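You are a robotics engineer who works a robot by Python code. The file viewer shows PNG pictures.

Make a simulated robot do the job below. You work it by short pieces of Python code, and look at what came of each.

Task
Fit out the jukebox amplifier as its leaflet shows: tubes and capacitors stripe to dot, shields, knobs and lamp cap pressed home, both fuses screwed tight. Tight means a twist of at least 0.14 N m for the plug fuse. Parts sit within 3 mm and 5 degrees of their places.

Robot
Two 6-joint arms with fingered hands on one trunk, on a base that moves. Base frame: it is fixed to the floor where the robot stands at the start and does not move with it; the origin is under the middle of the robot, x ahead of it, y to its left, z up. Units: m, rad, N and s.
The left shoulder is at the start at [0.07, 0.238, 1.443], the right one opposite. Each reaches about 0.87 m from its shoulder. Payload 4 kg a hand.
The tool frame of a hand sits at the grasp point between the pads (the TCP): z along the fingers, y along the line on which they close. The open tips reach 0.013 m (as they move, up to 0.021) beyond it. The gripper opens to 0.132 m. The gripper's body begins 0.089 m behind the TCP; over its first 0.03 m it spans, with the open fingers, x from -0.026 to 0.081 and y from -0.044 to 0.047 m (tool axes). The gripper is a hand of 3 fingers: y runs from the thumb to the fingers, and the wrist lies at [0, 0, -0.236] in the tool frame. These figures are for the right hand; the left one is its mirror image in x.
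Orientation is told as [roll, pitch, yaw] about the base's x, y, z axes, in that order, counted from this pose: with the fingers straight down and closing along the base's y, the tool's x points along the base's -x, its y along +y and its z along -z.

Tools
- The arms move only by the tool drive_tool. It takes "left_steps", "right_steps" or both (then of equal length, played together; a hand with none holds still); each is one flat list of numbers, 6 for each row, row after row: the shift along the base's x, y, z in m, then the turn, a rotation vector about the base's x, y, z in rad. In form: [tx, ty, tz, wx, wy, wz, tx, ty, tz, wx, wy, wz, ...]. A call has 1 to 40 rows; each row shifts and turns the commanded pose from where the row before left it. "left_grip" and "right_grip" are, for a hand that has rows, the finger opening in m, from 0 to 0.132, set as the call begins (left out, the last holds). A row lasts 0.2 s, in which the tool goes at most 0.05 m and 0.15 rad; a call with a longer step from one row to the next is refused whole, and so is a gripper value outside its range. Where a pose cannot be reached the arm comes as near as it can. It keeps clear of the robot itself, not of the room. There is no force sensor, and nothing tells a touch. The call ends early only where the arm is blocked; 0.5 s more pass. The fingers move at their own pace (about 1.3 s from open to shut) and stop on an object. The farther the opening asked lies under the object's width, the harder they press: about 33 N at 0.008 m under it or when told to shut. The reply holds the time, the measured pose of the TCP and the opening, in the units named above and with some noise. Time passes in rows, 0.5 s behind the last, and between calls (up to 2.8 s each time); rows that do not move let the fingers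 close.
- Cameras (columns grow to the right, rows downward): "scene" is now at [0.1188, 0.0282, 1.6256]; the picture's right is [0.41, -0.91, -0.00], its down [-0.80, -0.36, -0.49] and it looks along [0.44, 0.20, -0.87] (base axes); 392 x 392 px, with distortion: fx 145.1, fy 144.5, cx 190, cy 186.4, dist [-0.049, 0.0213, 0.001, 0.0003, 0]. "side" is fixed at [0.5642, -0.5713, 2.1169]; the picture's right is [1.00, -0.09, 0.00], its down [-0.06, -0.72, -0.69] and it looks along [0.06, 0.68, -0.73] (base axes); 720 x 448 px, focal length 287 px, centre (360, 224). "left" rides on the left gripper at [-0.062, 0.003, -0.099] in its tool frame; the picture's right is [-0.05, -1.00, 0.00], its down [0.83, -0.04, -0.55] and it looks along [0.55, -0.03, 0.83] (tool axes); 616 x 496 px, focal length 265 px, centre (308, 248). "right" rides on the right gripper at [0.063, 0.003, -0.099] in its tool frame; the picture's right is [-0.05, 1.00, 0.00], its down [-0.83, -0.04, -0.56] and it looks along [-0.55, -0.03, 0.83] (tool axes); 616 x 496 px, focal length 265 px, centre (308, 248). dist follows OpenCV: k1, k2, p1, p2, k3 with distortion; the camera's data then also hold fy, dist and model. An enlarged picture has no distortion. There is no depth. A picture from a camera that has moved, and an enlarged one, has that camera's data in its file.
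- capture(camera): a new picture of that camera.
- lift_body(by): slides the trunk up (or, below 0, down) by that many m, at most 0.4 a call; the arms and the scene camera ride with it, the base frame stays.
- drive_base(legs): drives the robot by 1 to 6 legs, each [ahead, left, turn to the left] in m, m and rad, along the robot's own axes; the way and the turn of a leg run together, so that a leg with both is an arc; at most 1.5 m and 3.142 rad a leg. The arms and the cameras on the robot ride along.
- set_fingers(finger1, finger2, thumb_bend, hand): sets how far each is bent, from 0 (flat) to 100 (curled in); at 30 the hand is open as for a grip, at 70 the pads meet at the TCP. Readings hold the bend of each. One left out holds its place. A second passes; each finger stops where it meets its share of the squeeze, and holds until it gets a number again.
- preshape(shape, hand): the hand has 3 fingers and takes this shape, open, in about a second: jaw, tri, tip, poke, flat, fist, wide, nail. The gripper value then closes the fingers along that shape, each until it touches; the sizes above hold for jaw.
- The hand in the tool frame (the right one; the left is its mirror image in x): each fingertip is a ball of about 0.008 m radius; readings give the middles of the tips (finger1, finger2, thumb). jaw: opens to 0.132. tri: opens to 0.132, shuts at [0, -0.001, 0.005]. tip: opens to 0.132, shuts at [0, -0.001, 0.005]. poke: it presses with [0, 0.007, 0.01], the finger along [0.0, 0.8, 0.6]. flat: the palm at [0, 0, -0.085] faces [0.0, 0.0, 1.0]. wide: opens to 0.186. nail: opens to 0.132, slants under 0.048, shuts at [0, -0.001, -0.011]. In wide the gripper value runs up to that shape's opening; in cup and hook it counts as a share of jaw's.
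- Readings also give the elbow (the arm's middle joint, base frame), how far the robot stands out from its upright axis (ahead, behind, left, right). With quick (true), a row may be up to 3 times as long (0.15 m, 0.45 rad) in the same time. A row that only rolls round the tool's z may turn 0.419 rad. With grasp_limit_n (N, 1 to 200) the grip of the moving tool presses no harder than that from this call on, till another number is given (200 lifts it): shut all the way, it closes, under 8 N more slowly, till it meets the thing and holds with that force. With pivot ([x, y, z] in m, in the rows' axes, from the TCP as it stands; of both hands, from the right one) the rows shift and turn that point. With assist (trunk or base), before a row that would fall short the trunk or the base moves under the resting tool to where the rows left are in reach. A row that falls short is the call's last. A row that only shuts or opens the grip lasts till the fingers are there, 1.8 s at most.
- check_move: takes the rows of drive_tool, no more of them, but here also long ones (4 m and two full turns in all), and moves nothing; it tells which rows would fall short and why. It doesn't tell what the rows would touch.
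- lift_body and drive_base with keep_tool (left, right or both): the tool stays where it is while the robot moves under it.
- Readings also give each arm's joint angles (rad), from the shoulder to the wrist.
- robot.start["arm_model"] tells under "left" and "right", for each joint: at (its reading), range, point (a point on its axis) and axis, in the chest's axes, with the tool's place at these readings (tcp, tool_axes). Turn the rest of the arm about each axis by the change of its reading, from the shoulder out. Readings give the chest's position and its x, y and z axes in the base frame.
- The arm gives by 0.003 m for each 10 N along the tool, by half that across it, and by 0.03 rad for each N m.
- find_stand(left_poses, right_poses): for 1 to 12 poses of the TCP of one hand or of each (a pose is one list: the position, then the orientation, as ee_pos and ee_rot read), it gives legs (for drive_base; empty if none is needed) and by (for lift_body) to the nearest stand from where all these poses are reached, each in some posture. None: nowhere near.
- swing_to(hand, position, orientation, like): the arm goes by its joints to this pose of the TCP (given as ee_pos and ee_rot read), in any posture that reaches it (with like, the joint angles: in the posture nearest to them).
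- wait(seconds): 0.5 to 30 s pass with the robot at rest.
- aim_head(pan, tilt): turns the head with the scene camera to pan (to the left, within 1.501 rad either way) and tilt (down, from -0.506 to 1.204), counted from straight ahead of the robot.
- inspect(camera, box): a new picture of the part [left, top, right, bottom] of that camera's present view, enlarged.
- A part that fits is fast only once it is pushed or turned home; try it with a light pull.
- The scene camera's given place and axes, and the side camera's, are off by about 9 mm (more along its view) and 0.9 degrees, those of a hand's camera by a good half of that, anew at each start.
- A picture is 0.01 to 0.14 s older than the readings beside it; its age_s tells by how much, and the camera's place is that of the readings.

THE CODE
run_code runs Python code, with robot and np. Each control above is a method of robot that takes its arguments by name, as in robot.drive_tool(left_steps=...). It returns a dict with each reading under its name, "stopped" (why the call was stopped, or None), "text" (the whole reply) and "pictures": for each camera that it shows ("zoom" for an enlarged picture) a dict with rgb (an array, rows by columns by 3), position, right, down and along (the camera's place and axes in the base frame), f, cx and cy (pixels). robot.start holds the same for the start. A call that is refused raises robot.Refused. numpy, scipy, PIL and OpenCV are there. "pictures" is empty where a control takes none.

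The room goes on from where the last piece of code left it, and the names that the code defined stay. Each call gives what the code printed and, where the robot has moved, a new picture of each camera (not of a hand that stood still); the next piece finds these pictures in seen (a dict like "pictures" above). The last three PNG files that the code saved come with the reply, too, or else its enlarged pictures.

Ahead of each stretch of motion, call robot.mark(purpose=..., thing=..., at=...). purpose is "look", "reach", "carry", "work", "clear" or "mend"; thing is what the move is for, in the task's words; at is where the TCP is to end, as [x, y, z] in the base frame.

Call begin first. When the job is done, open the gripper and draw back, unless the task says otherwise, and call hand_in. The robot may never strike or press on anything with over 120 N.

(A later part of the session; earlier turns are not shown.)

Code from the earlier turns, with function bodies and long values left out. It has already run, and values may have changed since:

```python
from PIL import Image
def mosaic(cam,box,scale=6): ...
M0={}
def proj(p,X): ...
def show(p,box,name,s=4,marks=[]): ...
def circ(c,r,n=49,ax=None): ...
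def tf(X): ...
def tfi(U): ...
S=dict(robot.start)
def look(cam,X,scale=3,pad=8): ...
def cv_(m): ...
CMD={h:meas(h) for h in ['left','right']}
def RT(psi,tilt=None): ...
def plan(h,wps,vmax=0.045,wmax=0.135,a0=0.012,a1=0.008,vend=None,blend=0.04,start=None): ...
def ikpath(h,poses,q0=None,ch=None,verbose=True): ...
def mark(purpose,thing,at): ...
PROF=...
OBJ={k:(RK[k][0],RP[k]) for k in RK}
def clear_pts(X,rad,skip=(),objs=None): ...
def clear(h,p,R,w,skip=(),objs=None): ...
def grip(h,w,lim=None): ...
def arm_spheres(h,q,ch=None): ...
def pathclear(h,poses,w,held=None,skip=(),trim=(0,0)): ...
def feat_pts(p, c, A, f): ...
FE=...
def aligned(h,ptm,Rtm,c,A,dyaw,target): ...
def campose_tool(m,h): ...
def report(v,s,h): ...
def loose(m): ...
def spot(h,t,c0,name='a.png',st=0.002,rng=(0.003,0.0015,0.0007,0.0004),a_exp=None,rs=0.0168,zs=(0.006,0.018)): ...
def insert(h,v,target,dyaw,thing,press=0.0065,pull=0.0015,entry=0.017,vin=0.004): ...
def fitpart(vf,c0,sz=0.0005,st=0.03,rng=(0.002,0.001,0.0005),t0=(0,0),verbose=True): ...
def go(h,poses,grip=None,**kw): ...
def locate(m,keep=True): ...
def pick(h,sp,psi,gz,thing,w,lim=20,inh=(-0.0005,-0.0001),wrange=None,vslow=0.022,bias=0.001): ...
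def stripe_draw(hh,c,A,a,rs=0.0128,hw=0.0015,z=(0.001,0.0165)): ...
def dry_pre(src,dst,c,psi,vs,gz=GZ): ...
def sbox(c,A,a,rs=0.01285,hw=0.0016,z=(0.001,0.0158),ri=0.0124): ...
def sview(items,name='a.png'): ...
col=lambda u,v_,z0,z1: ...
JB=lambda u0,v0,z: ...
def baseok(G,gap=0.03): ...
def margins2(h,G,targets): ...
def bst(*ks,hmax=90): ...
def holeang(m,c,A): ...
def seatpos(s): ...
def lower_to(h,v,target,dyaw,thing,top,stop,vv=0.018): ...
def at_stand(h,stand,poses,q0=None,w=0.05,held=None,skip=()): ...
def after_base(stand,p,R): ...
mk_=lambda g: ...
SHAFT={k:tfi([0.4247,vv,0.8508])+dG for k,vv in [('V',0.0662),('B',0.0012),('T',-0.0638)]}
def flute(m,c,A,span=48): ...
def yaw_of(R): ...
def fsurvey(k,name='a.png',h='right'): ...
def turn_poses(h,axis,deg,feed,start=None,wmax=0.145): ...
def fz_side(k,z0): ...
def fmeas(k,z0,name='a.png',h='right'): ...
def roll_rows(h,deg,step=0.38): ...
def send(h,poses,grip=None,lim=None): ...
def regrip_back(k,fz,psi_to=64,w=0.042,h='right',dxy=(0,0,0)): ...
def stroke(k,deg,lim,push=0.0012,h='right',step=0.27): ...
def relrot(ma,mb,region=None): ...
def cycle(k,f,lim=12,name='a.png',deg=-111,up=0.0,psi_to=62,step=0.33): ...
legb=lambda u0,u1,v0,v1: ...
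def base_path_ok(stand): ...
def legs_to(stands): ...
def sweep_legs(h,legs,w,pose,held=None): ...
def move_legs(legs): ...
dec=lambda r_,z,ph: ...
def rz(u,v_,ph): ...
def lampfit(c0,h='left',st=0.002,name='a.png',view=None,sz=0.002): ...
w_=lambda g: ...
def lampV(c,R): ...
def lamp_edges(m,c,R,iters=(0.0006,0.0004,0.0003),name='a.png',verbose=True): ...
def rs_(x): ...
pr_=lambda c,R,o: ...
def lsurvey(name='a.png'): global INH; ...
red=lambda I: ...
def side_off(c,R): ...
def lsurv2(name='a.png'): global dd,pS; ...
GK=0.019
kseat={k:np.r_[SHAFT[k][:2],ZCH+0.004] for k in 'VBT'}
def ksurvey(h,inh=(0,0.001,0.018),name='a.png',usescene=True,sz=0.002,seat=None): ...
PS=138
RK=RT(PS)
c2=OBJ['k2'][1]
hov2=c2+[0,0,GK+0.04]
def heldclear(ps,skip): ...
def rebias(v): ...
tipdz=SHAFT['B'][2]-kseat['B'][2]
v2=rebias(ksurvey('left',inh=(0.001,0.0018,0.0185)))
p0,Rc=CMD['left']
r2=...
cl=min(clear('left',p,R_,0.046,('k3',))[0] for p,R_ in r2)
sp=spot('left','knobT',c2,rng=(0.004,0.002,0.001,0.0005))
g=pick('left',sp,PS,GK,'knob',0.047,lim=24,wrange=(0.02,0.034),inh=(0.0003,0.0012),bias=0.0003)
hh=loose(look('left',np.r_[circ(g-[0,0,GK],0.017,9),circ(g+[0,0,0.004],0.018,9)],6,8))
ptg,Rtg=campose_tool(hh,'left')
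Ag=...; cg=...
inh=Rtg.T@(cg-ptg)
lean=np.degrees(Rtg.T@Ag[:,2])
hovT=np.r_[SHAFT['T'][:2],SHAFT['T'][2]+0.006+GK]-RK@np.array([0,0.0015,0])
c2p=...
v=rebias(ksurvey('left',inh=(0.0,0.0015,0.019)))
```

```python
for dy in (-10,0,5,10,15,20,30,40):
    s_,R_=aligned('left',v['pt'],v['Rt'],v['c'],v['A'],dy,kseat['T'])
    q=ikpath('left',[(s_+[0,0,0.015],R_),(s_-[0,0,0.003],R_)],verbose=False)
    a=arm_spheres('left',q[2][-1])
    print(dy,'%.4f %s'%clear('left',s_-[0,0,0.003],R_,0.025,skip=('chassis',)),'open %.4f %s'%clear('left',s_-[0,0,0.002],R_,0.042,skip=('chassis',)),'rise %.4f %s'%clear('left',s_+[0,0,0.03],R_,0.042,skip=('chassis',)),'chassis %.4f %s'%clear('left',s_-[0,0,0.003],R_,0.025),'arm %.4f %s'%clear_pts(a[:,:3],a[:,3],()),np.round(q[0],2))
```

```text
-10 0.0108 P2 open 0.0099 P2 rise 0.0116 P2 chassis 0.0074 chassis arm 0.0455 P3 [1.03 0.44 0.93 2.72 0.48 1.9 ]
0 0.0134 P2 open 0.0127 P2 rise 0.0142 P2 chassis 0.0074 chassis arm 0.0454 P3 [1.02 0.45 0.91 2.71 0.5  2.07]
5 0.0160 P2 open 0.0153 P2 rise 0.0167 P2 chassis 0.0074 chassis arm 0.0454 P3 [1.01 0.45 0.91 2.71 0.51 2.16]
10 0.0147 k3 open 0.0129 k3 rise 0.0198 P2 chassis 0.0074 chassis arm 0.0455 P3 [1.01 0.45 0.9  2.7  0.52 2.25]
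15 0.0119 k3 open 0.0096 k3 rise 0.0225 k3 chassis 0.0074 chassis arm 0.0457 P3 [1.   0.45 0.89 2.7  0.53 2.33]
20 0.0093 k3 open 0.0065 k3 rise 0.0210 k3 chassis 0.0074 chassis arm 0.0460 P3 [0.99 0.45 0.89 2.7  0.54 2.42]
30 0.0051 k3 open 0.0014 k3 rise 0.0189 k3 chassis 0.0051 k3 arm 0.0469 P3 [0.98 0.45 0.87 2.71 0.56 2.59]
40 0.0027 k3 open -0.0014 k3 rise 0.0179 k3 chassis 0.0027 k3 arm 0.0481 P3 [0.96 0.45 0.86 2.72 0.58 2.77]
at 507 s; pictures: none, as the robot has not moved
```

```python
seat,Rk=aligned('left',v['pt'],v['Rt'],v['c'],v['A'],5,kseat['T'])
ps=plan('left',[(seat+[0,0,tipdz+0.0022],Rk,0.004)],start=(v['pt'],v['Rt'])); print(len(ps))
CMD['left']=(v['pt'],v['Rt']); mark('carry','knob',seat); go('left',ps)
v=rebias(ksurvey('left',inh=(0.0007,0.0005,0.0174))); report(v,kseat['T'],'left')
```

```text
4
rows 4 joint margins [0.99 0.39 0.86 2.71 0.51 2.1 ] ik err 0.0000 q end [-0.14  0.05  1.61  0.16 -1.5  -0.83]
left U [ 0.427  -0.0635  0.8683] meas-cmd mm [ 0.1 -0.6 -1.7] deg [-0.05 -0.06  0.13] w 0.0235 chest z 1.4866 t 507.7
  refine left 9 dv [-0.75 -0.16  1.01  0.56  1.07  1.1 ] rms 0.23
  fit mm:  le/full 0.01~0.01; le/near 0.00~0.01;
hand only: in hand [ 0.67  0.54 17.08] lean [-0.16 -0.06]
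  refine scene 8 dv [ 0.21  0.03  0.09 -0.13  0.99 -0.05] rms 0.19
  s disc - hand fit [ 0.53 -0.79 -0.  ] r 7.90 res 0.24
  d disc - hand fit [-0.19 -1.33 -0.  ] r 8.54 res 0.21
base-socket [ 0.88  0.17 15.21] lean [-0.4   0.12] tool-cmd [ 0.85  0.13 -0.45] in hand [ 0.78  0.53 17.27]
at 508 s; pictures: scene, left, side, a.png
```

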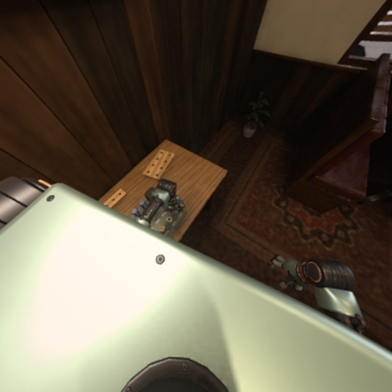

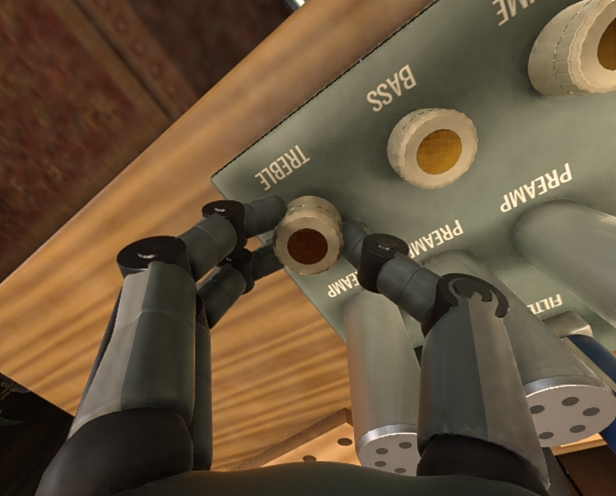

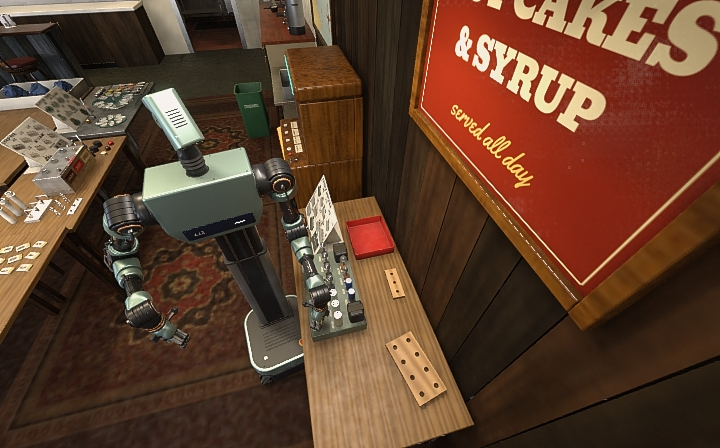

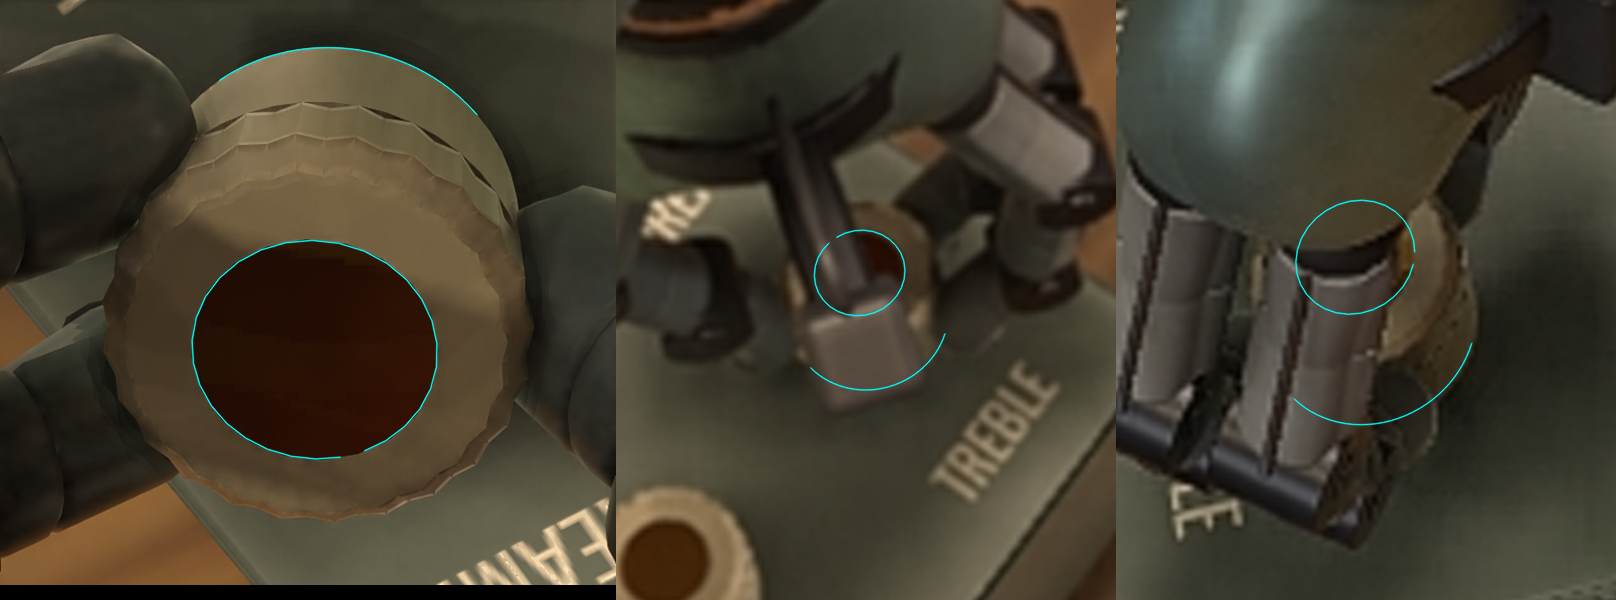

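```python
seat,Rk=insert('left',v,kseat['T'],0,'knob',press=0.0102,pull=0.0,entry=0.0142,vin=0.004)
v2=rebias(ksurvey('left',inh=(0.0007,0.0005,0.016))); report(v2,kseat['T'],'left'); print(S['left_gripper_width'],S['left_fingertips'])
```

```text
rows 10 joint margins [1.02 0.45 0.92 2.7  0.52 2.16] ik err 0.0000 q end [-0.13  0.05  1.55  0.16 -1.45 -0.84]
left U [ 0.4262 -0.063   0.8523] meas-cmd mm [-0.8  0.  -2. ] deg [0.06 0.45 0.02] w 0.024 chest z 1.4866 t 510.5
  refine left 9 dv [-0.14  0.54  0.85  1.2   0.34  0.05] rms 0.27
  fit mm:  le/full 0.00~0.01; le/near -0.00~0.01;
hand only: in hand [ 0.48  0.55 16.56] lean [ 0.27 -0.28]
  refine scene 8 dv [ 0.06  0.03  0.45  0.11  0.76 -0.11] rms 0.24
  s disc - hand fit [-0.13 -0.01  0.  ] r 8.64 res 0.16
  d disc - hand fit [ 0.46 -0.43  0.  ] r 8.70 res 0.39
base-socket [-0.15  0.05 -0.06] lean [ 0.04 -0.1 ] tool-cmd [ 0.08 -0.07 -0.61] in hand [ 0.59  0.55 16.75]
0.024 [[-0.0126, 0.0188, 0.0053], [0.0124, 0.0167, 0.0038], [-0.0003, -0.0185, 0.0033]]
at 511 s; pictures: scene, left, side, a.png
```

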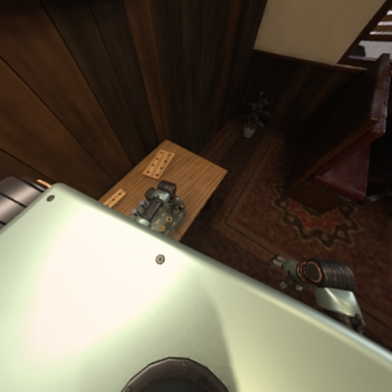

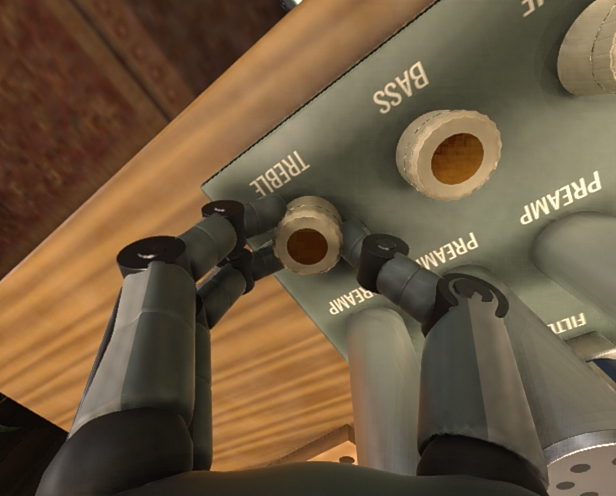

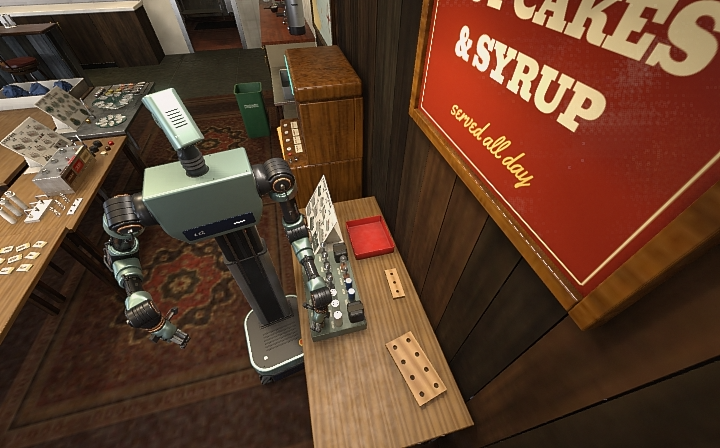

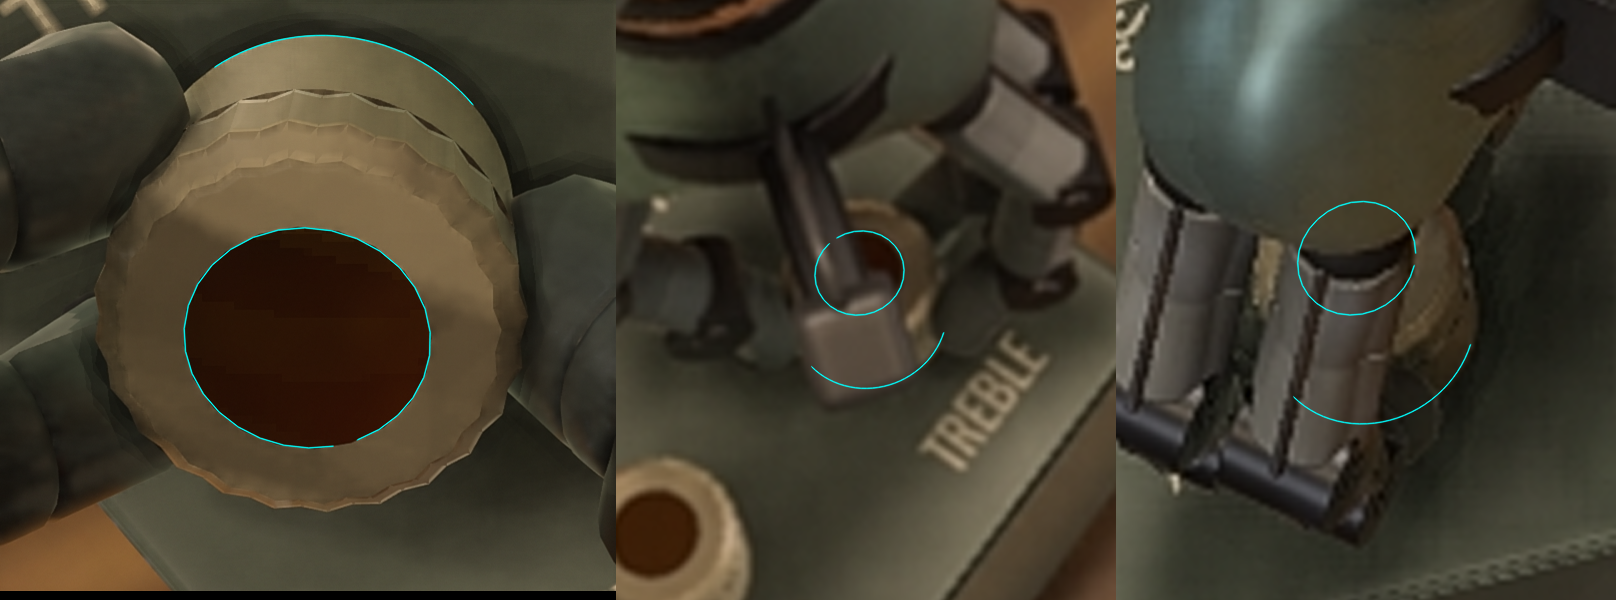

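```python
p0,Rc=CMD['left']; tgt=p0+[0,0,0.0014]; mark('work','knob',tgt)
go('left',[(tgt,Rc)])
v3=rebias(ksurvey('left',inh=(0.0007,0.0005,0.0166))); report(v3,kseat['T'],'left'); print('knob moved',np.round(tf(v3['c']-v2['c'])*1000,2),'tool moved',np.round(tf(v3['pt']-v2['pt'])*1000,2))
```

```text
rows 1 joint margins [1.02 0.45 0.96 2.7  0.55 2.16] ik err 0.0000 q end [-0.13  0.05  1.55  0.16 -1.45 -0.84]
left U [ 0.4262 -0.063   0.8526] meas-cmd mm [-0.8  0.  -3.1] deg [0.15 0.38 0.01] w 0.0238 chest z 1.4865 t 511.0
  refine left 9 dv [-0.08  0.57  0.84  1.1   0.28  0.09] rms 0.27
  fit mm:  le/full 0.00~0.01; le/near -0.00~0.01;
hand only: in hand [ 0.54  0.61 16.86] lean [ 0.27 -0.29]
  refine scene 9 dv [0.05 0.01 0.47 0.11 0.81 0.05] rms 0.24
  s disc - hand fit [ 0.01 -0.05  0.  ] r 8.68 res 0.19
  d disc - hand fit [ 0.67 -1.26  0.  ] r 8.06 res 0.24
base-socket [-0.14  0.05 -0.08] lean [ 0.03 -0.11] tool-cmd [ 0.1   0.01 -1.72] in hand [ 0.65  0.61 17.05]
knob moved [ 0.   -0.   -0.02] tool moved [0.03 0.08 0.29]
at 511 s; pictures: scene, side, a.png
```

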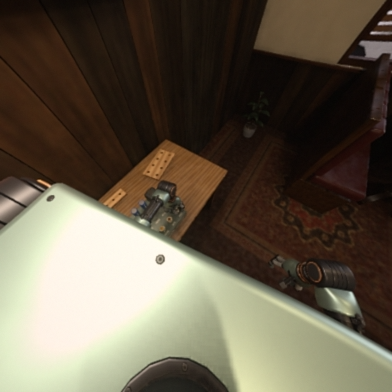

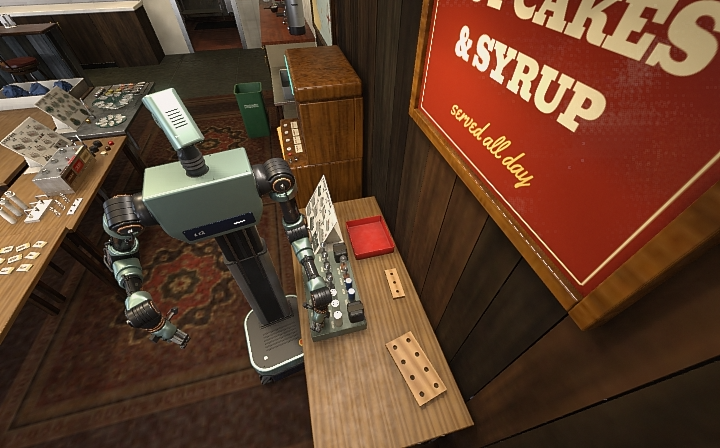

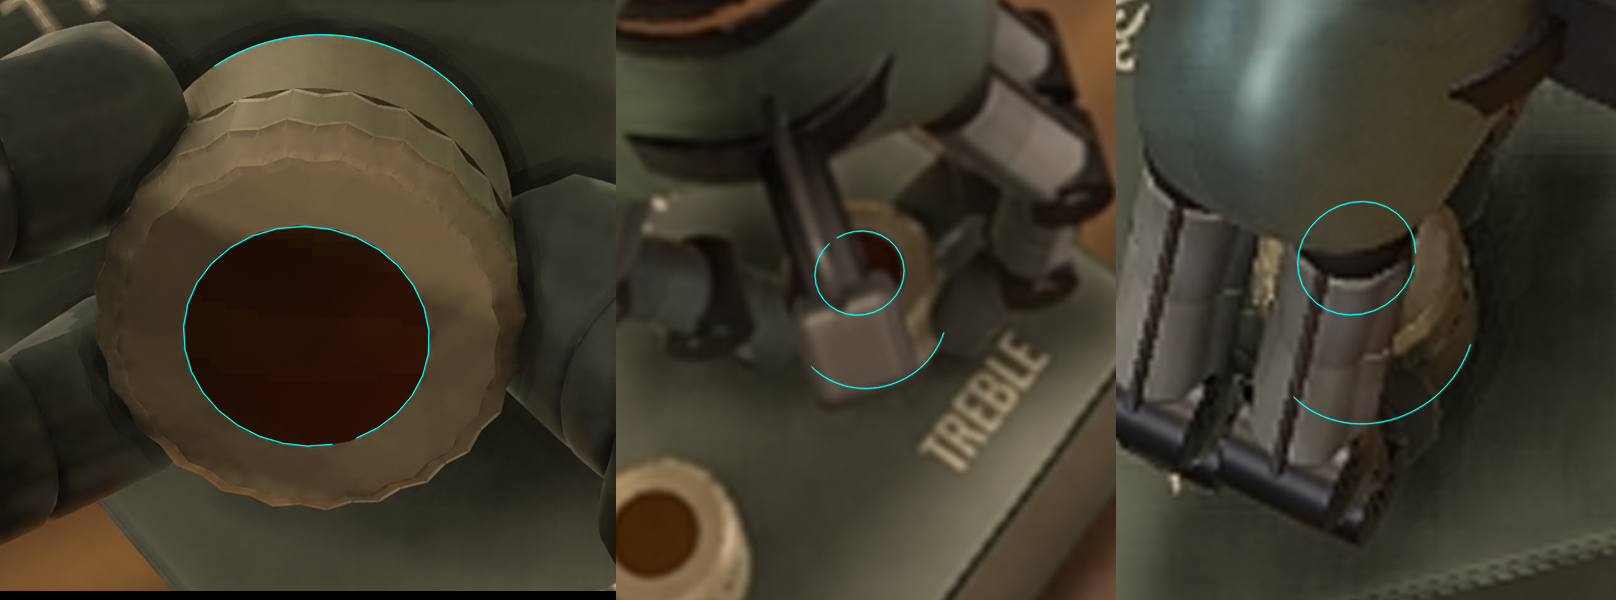

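```python
OBJ['k2']=('knob',kseat['T'].copy())
p0,Rc=CMD['left']; mark('clear','knob',p0+[0,0,0.08]); grip('left',0.043)
v4=rebias(ksurvey('left',seat=kseat['T'])); report(v4,kseat['T'],'left'); print('knob moved',np.round(tf(v4['c']-v3['c'])*1000,2),'tool moved',np.round(tf(v4['pt']-v3['pt'])*1000,2))
```

```text
left U [ 0.4261 -0.0632  0.8549] meas-cmd mm [-0.8 -0.2 -0.8] deg [0.15 0.38 0.01] w 0.0427 chest z 1.4867 t 512.9
tips [[-0.0117, 0.0293, 0.0048], [0.0121, 0.029, 0.0041], [-0.0003, -0.0297, 0.0039]] [57.0, 57.0, 57.0]
  refine left 10 dv [-0.06 -0.16  0.97  1.44 -0.45  0.51] rms 0.25
  fit mm:  le/full 0.01~0.01; le/near 0.00~0.01;
hand only: in hand [ 0.55  0.24 18.08] lean [ 0.31 -0.25]
  refine scene 7 dv [ 0.04  0.01  0.48  0.16  0.74 -0.12] rms 0.29
  s disc - hand fit [-0.22 -0.43  0.  ] r 8.32 res 0.20
  d disc - hand fit [ 0.29 -1.09  0.  ] r 7.97 res 0.30
base-socket [-0.13  0.04 -0.13] lean [ 0.07 -0.07] tool-cmd [-0.01 -0.32 -0.53] in hand [ 0.66  0.23 18.27]
knob moved [ 0.01 -0.01 -0.04] tool moved [-0.11 -0.33  1.2 ]
at 513 s; pictures: scene, left, side, a.png
```

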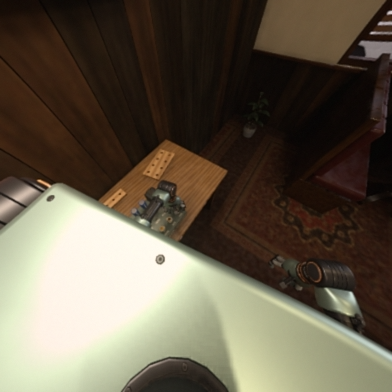

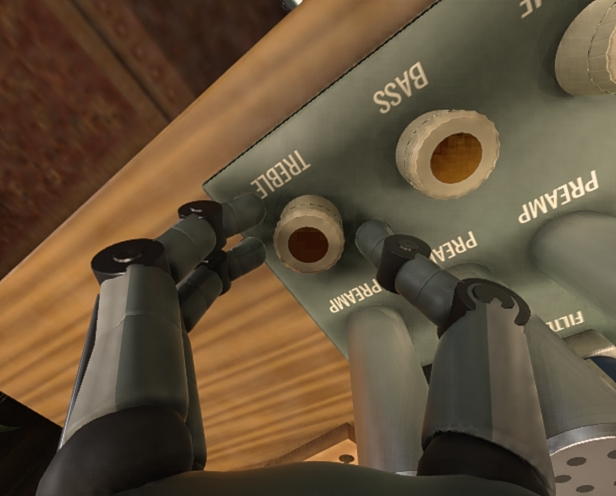

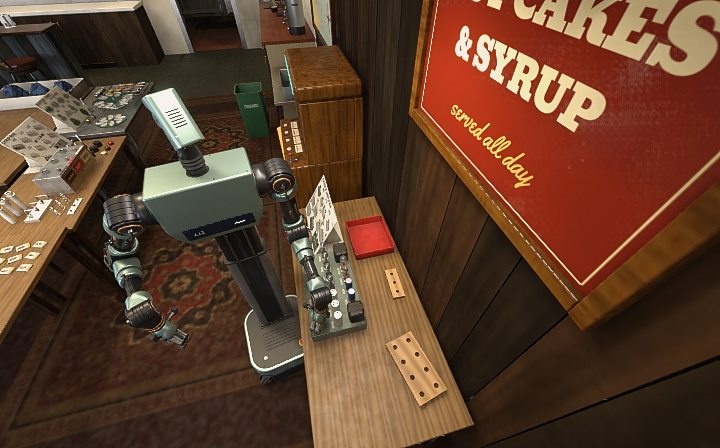

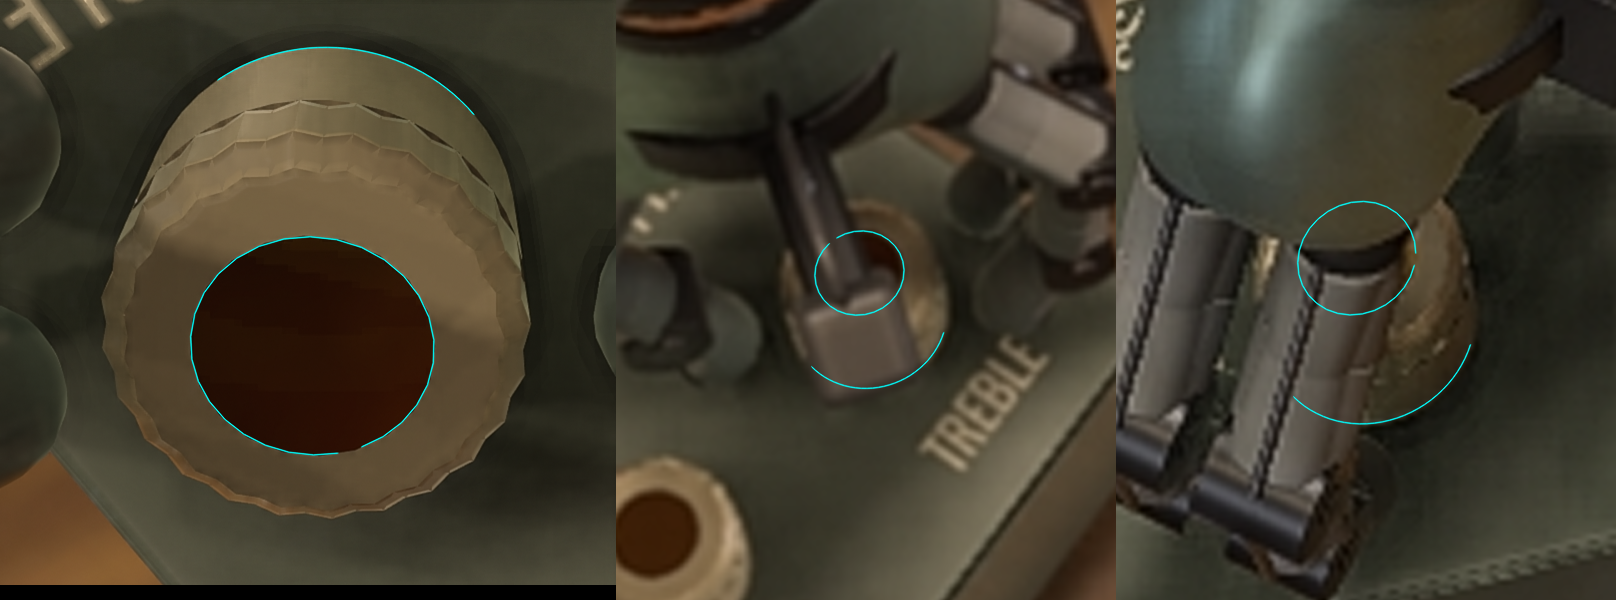

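```python
p0,Rc=CMD['left']; end=tfi([0.40,-0.22,0.97])
ps=plan('left',[(p0+[0,0,0.05],Rc,0.022),(end,RT(150))],blend=0.03)
pathclear('left',ps,0.043,skip=('k2',)); print(ikpath('left',ps,verbose=False)[:2])
mark('clear','knob',end); go('left',ps)
for k,nm in [('side','a.png'),('scene','b.png')]:
    dd=look(k,[tfi([0.51,0.125,0.87])],3.2 if k=='side' else 4); Image.fromarray(dd['rgb']).resize((dd['rgb'].shape[1]*2,dd['rgb'].shape[0]*2),Image.LANCZOS).save(nm)
```

```text
clearance hand 0.0152 P2 row 0 of 10
  clearance arm 0.0559 P3 row 0 of 10
(array([1.0091, 0.2498, 0.8105, 2.6989, 0.3023, 2.1691]), np.float64(5.037814820071123e-06))
rows 10 joint margins [1.01 0.25 0.81 2.7  0.3  2.17] ik err 0.0000 q end [ 0.31 -0.15  1.39 -0.15 -1.7  -0.67]
left U [ 0.4    -0.2184  0.9682] meas-cmd mm [ 0.   1.6 -1.8] deg [-0.05  0.03 -0.1 ] w 0.0426 chest z 1.4872 t 515.2
at 515 s; pictures: scene, left, side, a.png, b.png
```

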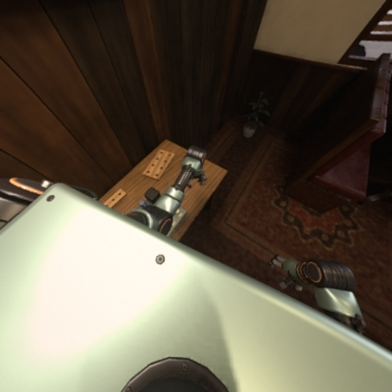

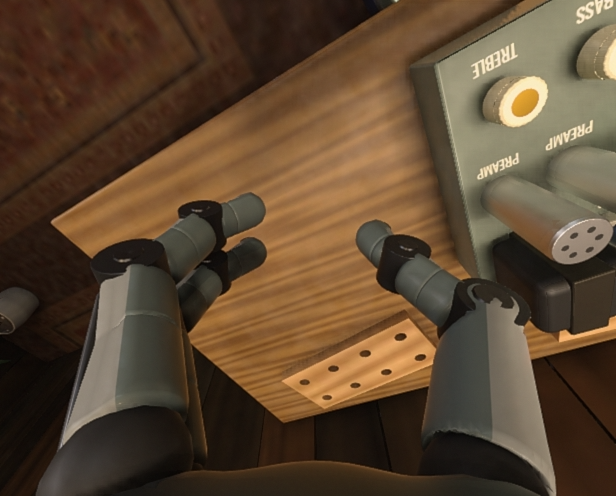

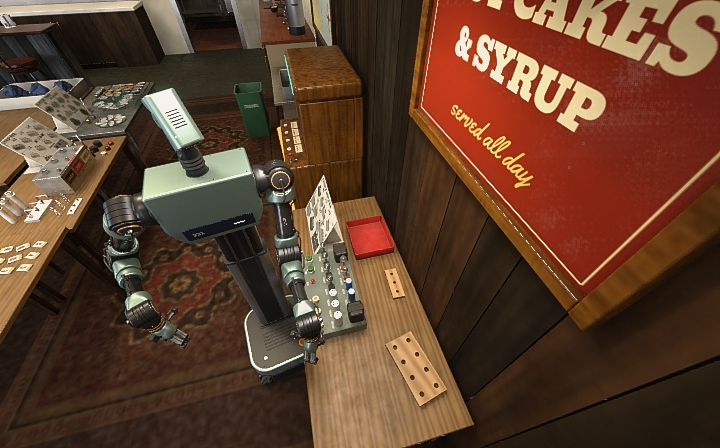

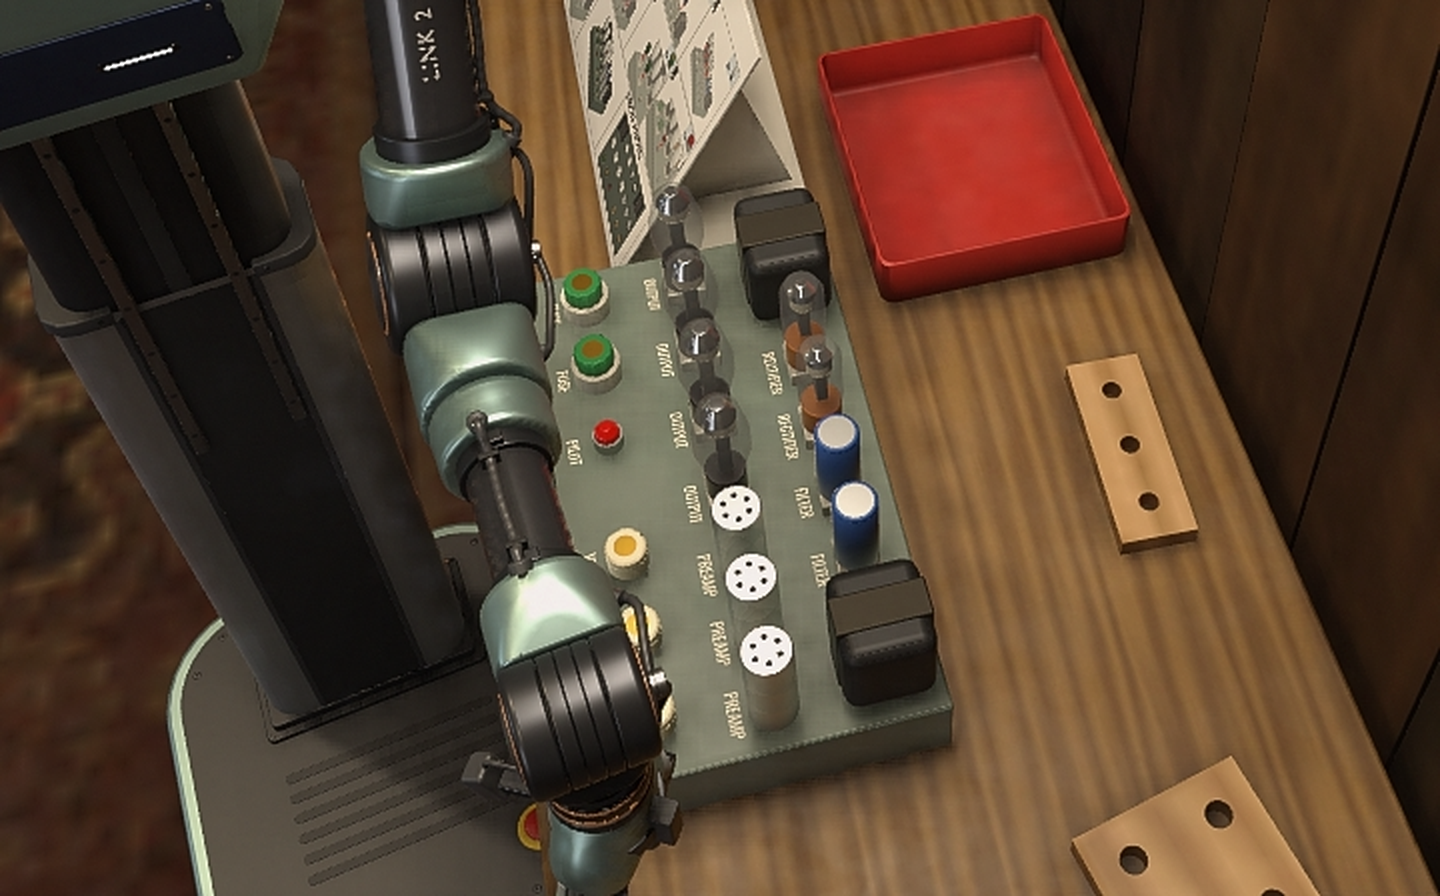

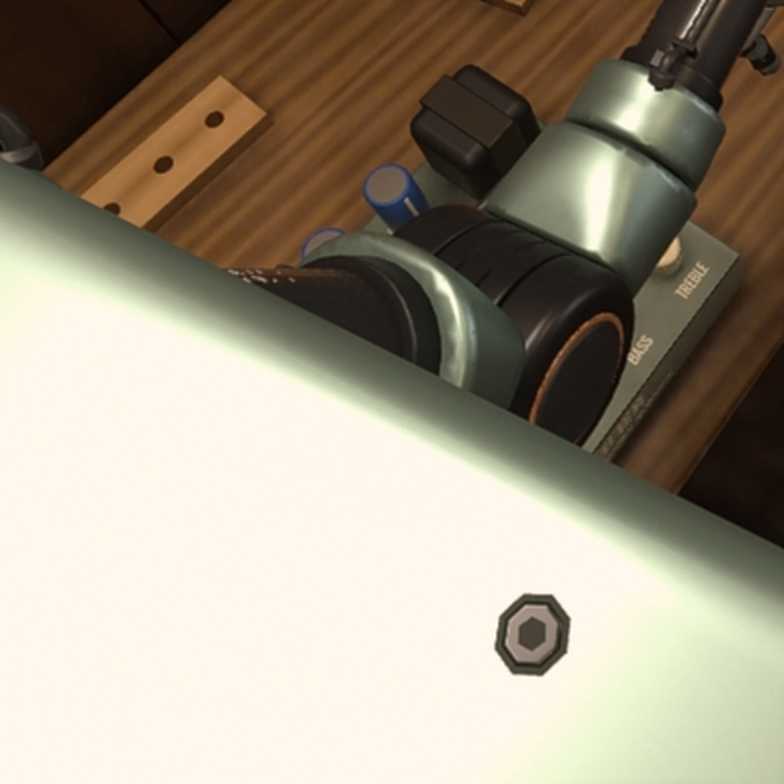

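```python
ims=[]
for ctr in ([0.52,0.25,0.88],[0.52,0.02,0.88]):
    dd=look('side',[tfi(ctr)],6); dd['view']=M0['side']['view']; p=cv_(dd); H_,W_=dd['rgb'].shape[:2]; mk=[]
    for k,(t,c) in OBJ.items():
        if t in FE and 'far' in FE[t] and t!='holder':
            for f in FE[t]['far']:
                P=feat_pts(p,c,np.eye(3),f)[0]; mk+=[P[:8],P[8:]] if f[0]=='sil' else [P]
    ims.append(show(p,[0,0,W_,H_],None,2.2,mk))
Image.fromarray(ims[0]).save('a.png'); Image.fromarray(ims[1]).save('b.png')
mm=locate(mosaic('left',[300,0,616,330],3))
for k in 'TB':
    X=kseat[k]
    try:
        hh=look('left',np.r_[circ(X,0.017,9),circ(X+[0,0,0.023],0.018,9)],6,8); hh['view']=mm['view']
        c,A=fitpart([(hh,FE['knob']['hand'],1)],X,sz=0.001,st=0.03,rng=(0.001,0.0005)); print(k,np.round(tf(c-X)*1000,2),np.round(np.degrees(tf(A[:,2])[:2]),2))
    except Exception as ex: print(k,ex)
for k in ('k1','cap','f1','f2','P1','P2','P3','F1','F2'):
    t,c=OBJ[k]; dd=look('side',[c+[0,0,0.03]],6); dd['view']=M0['side']['view']
    try:
        cf,Af=fitpart([(dd,FE[t]['far'],1)],c,sz=0.0001,st=0.001,rng=(0.002,0.001),verbose=False); print(k,'off its place, mm',np.round(tf(cf-c)*1000,2))
    except Exception as ex: print(k,ex)
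```

```text
refine left 7 dv [ 0.78 -0.07 -1.02  0.74 -0.22 -0.2 ] rms 0.26
  fit mm:  le/full 0.01~0.02; le/near 0.02~0.01;
T [-0.35 -0.42  0.29] [0.33 0.45]
  fit mm:  le/full -0.37~0.00; le/near 0.00~0.01;
B [-0.12 -0.29  0.  ] [0.   0.02]
k1 off its place, mm [ 0.14 -0.07 -0.  ]
cap off its place, mm [ 0.7  -2.21 -0.  ]
f1 off its place, mm [ 0.42 -0.01 -0.  ]
f2 off its place, mm [ 0.32 -0.07 -0.  ]
P1 off its place, mm [ 0.4  -0.01 -0.  ]
P2 off its place, mm [ 0.36 -0.32 -0.  ]
P3 off its place, mm [ 0.09 -0.22  0.  ]
F1 off its place, mm [ 0.36 -1.3  -0.  ]
F2 off its place, mm [ 0.2  -0.82 -0.  ]
at 515 s; pictures: a.png, b.png
```

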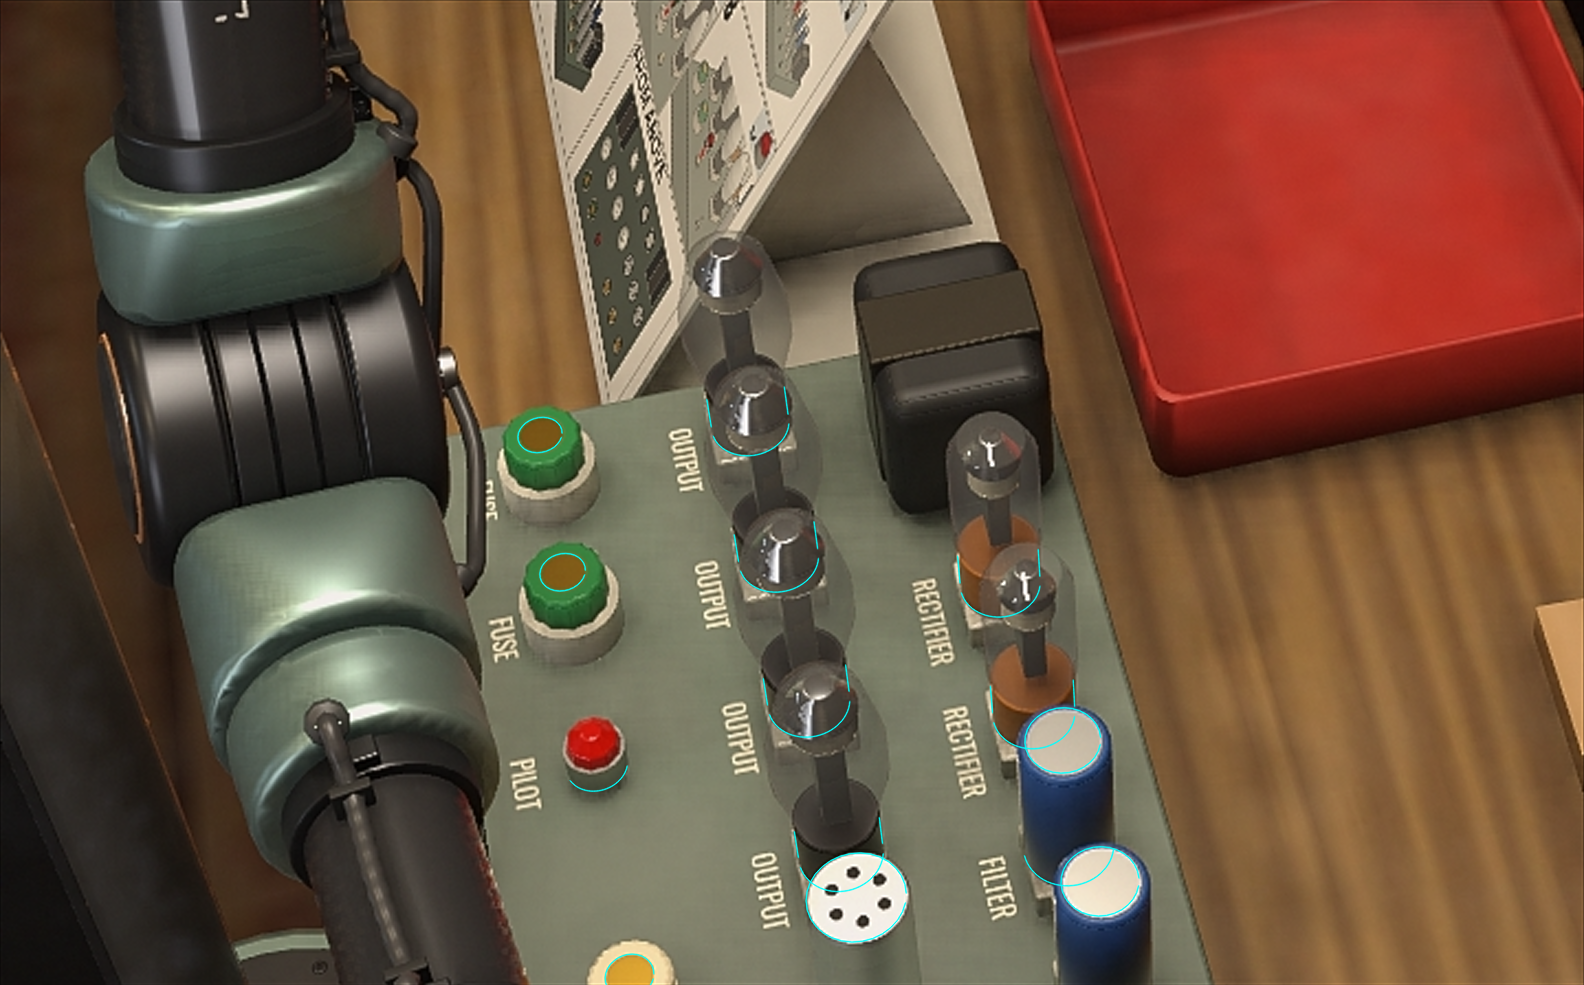

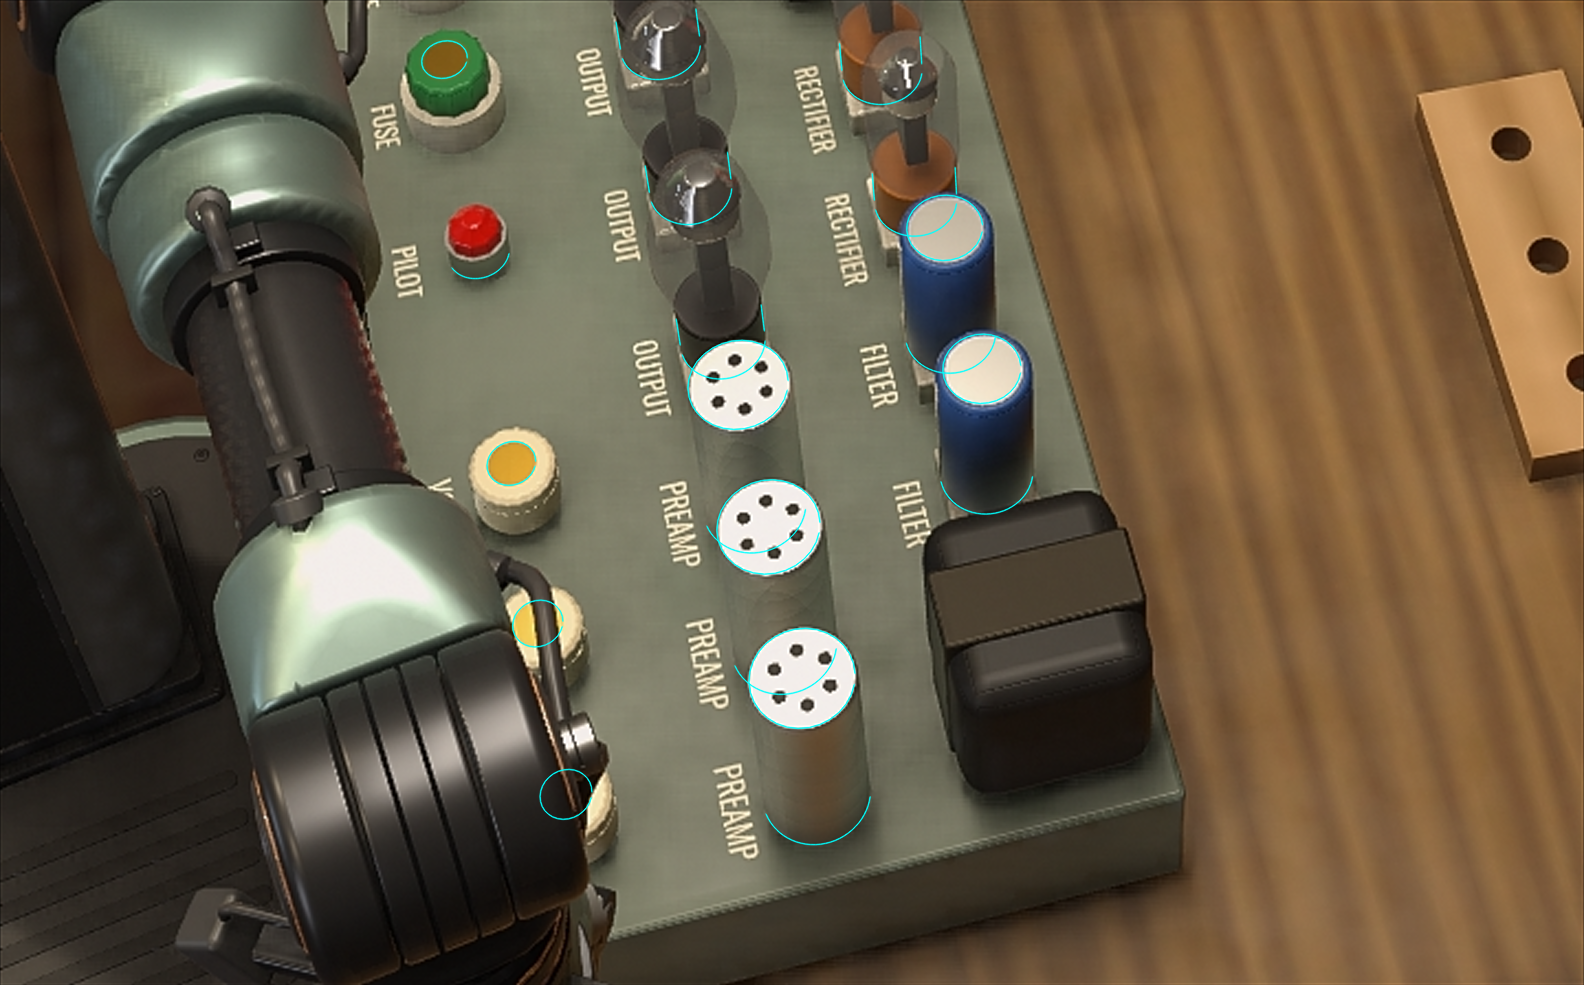

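```python
t,c=OBJ['cap']; dd=look('side',[c+[0,0,0.01]],6); dd['view']=M0['side']['view']; p=cv_(dd); uv=proj(p,c+[0,0,0.008])
print(FE['lamp'],PROF['lamp'])
mk=[feat_pts(p,c,np.eye(3),f)[0] for f in FE['lamp']['far']]+[circ(c+[0,0,z],r_,30) for r_,z in PROF['lamp'][1:]]
a=show(p,[uv[0]-30,uv[1]-35,uv[0]+30,uv[1]+35],None,11,mk); b=show(p,[uv[0]-30,uv[1]-35,uv[0]+30,uv[1]+35],None,11,[])
Image.fromarray(np.hstack([a,b])).save('a.png')
```

```text
{'hand': [('near', 0.01193, 0.012, 100), ('near', 0.0119, 0.0, 45)], 'far': [('near', 0.012, 0, 70)]} [(0.012, 0), (0.012, 0.012), (0.0105, 0.016), (0.004, 0.023)]
at 515 s; pictures: a.png
```

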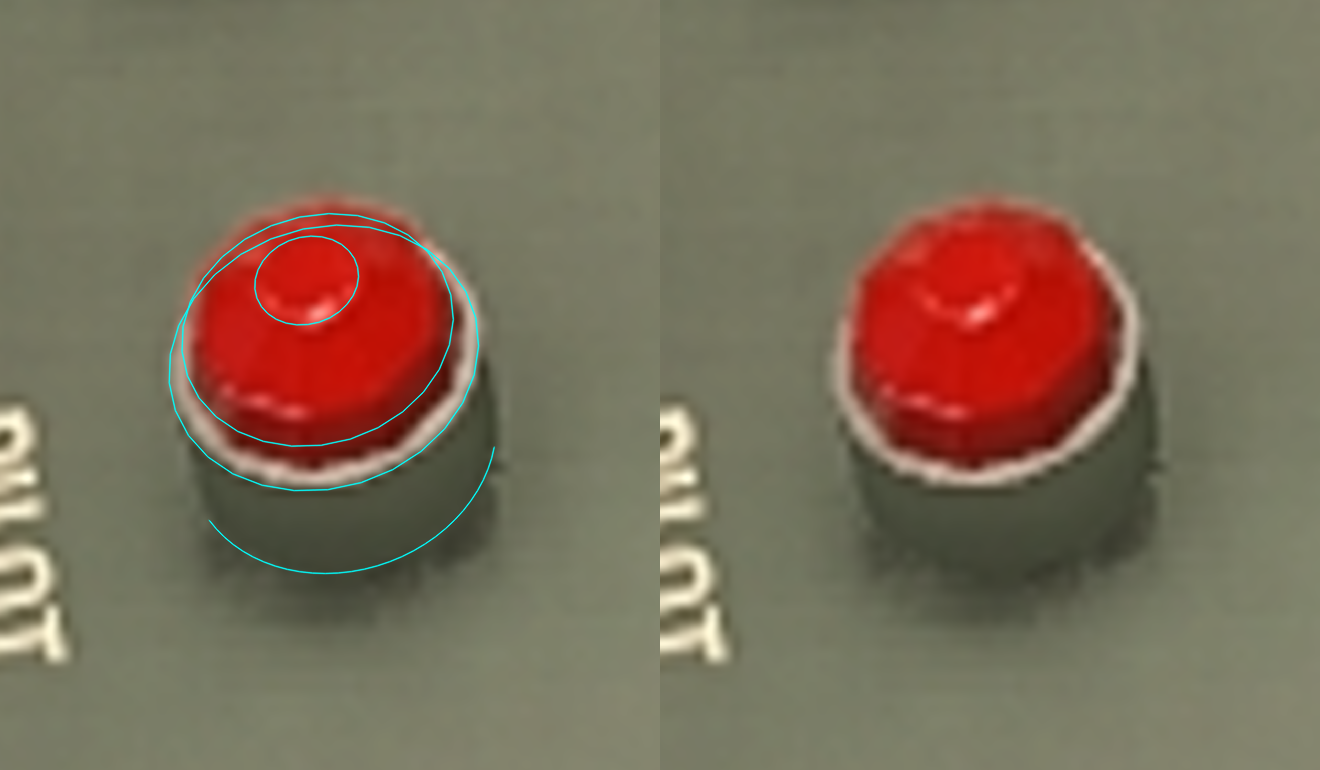

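Request:
hand_in()

```text
Handed in.
```

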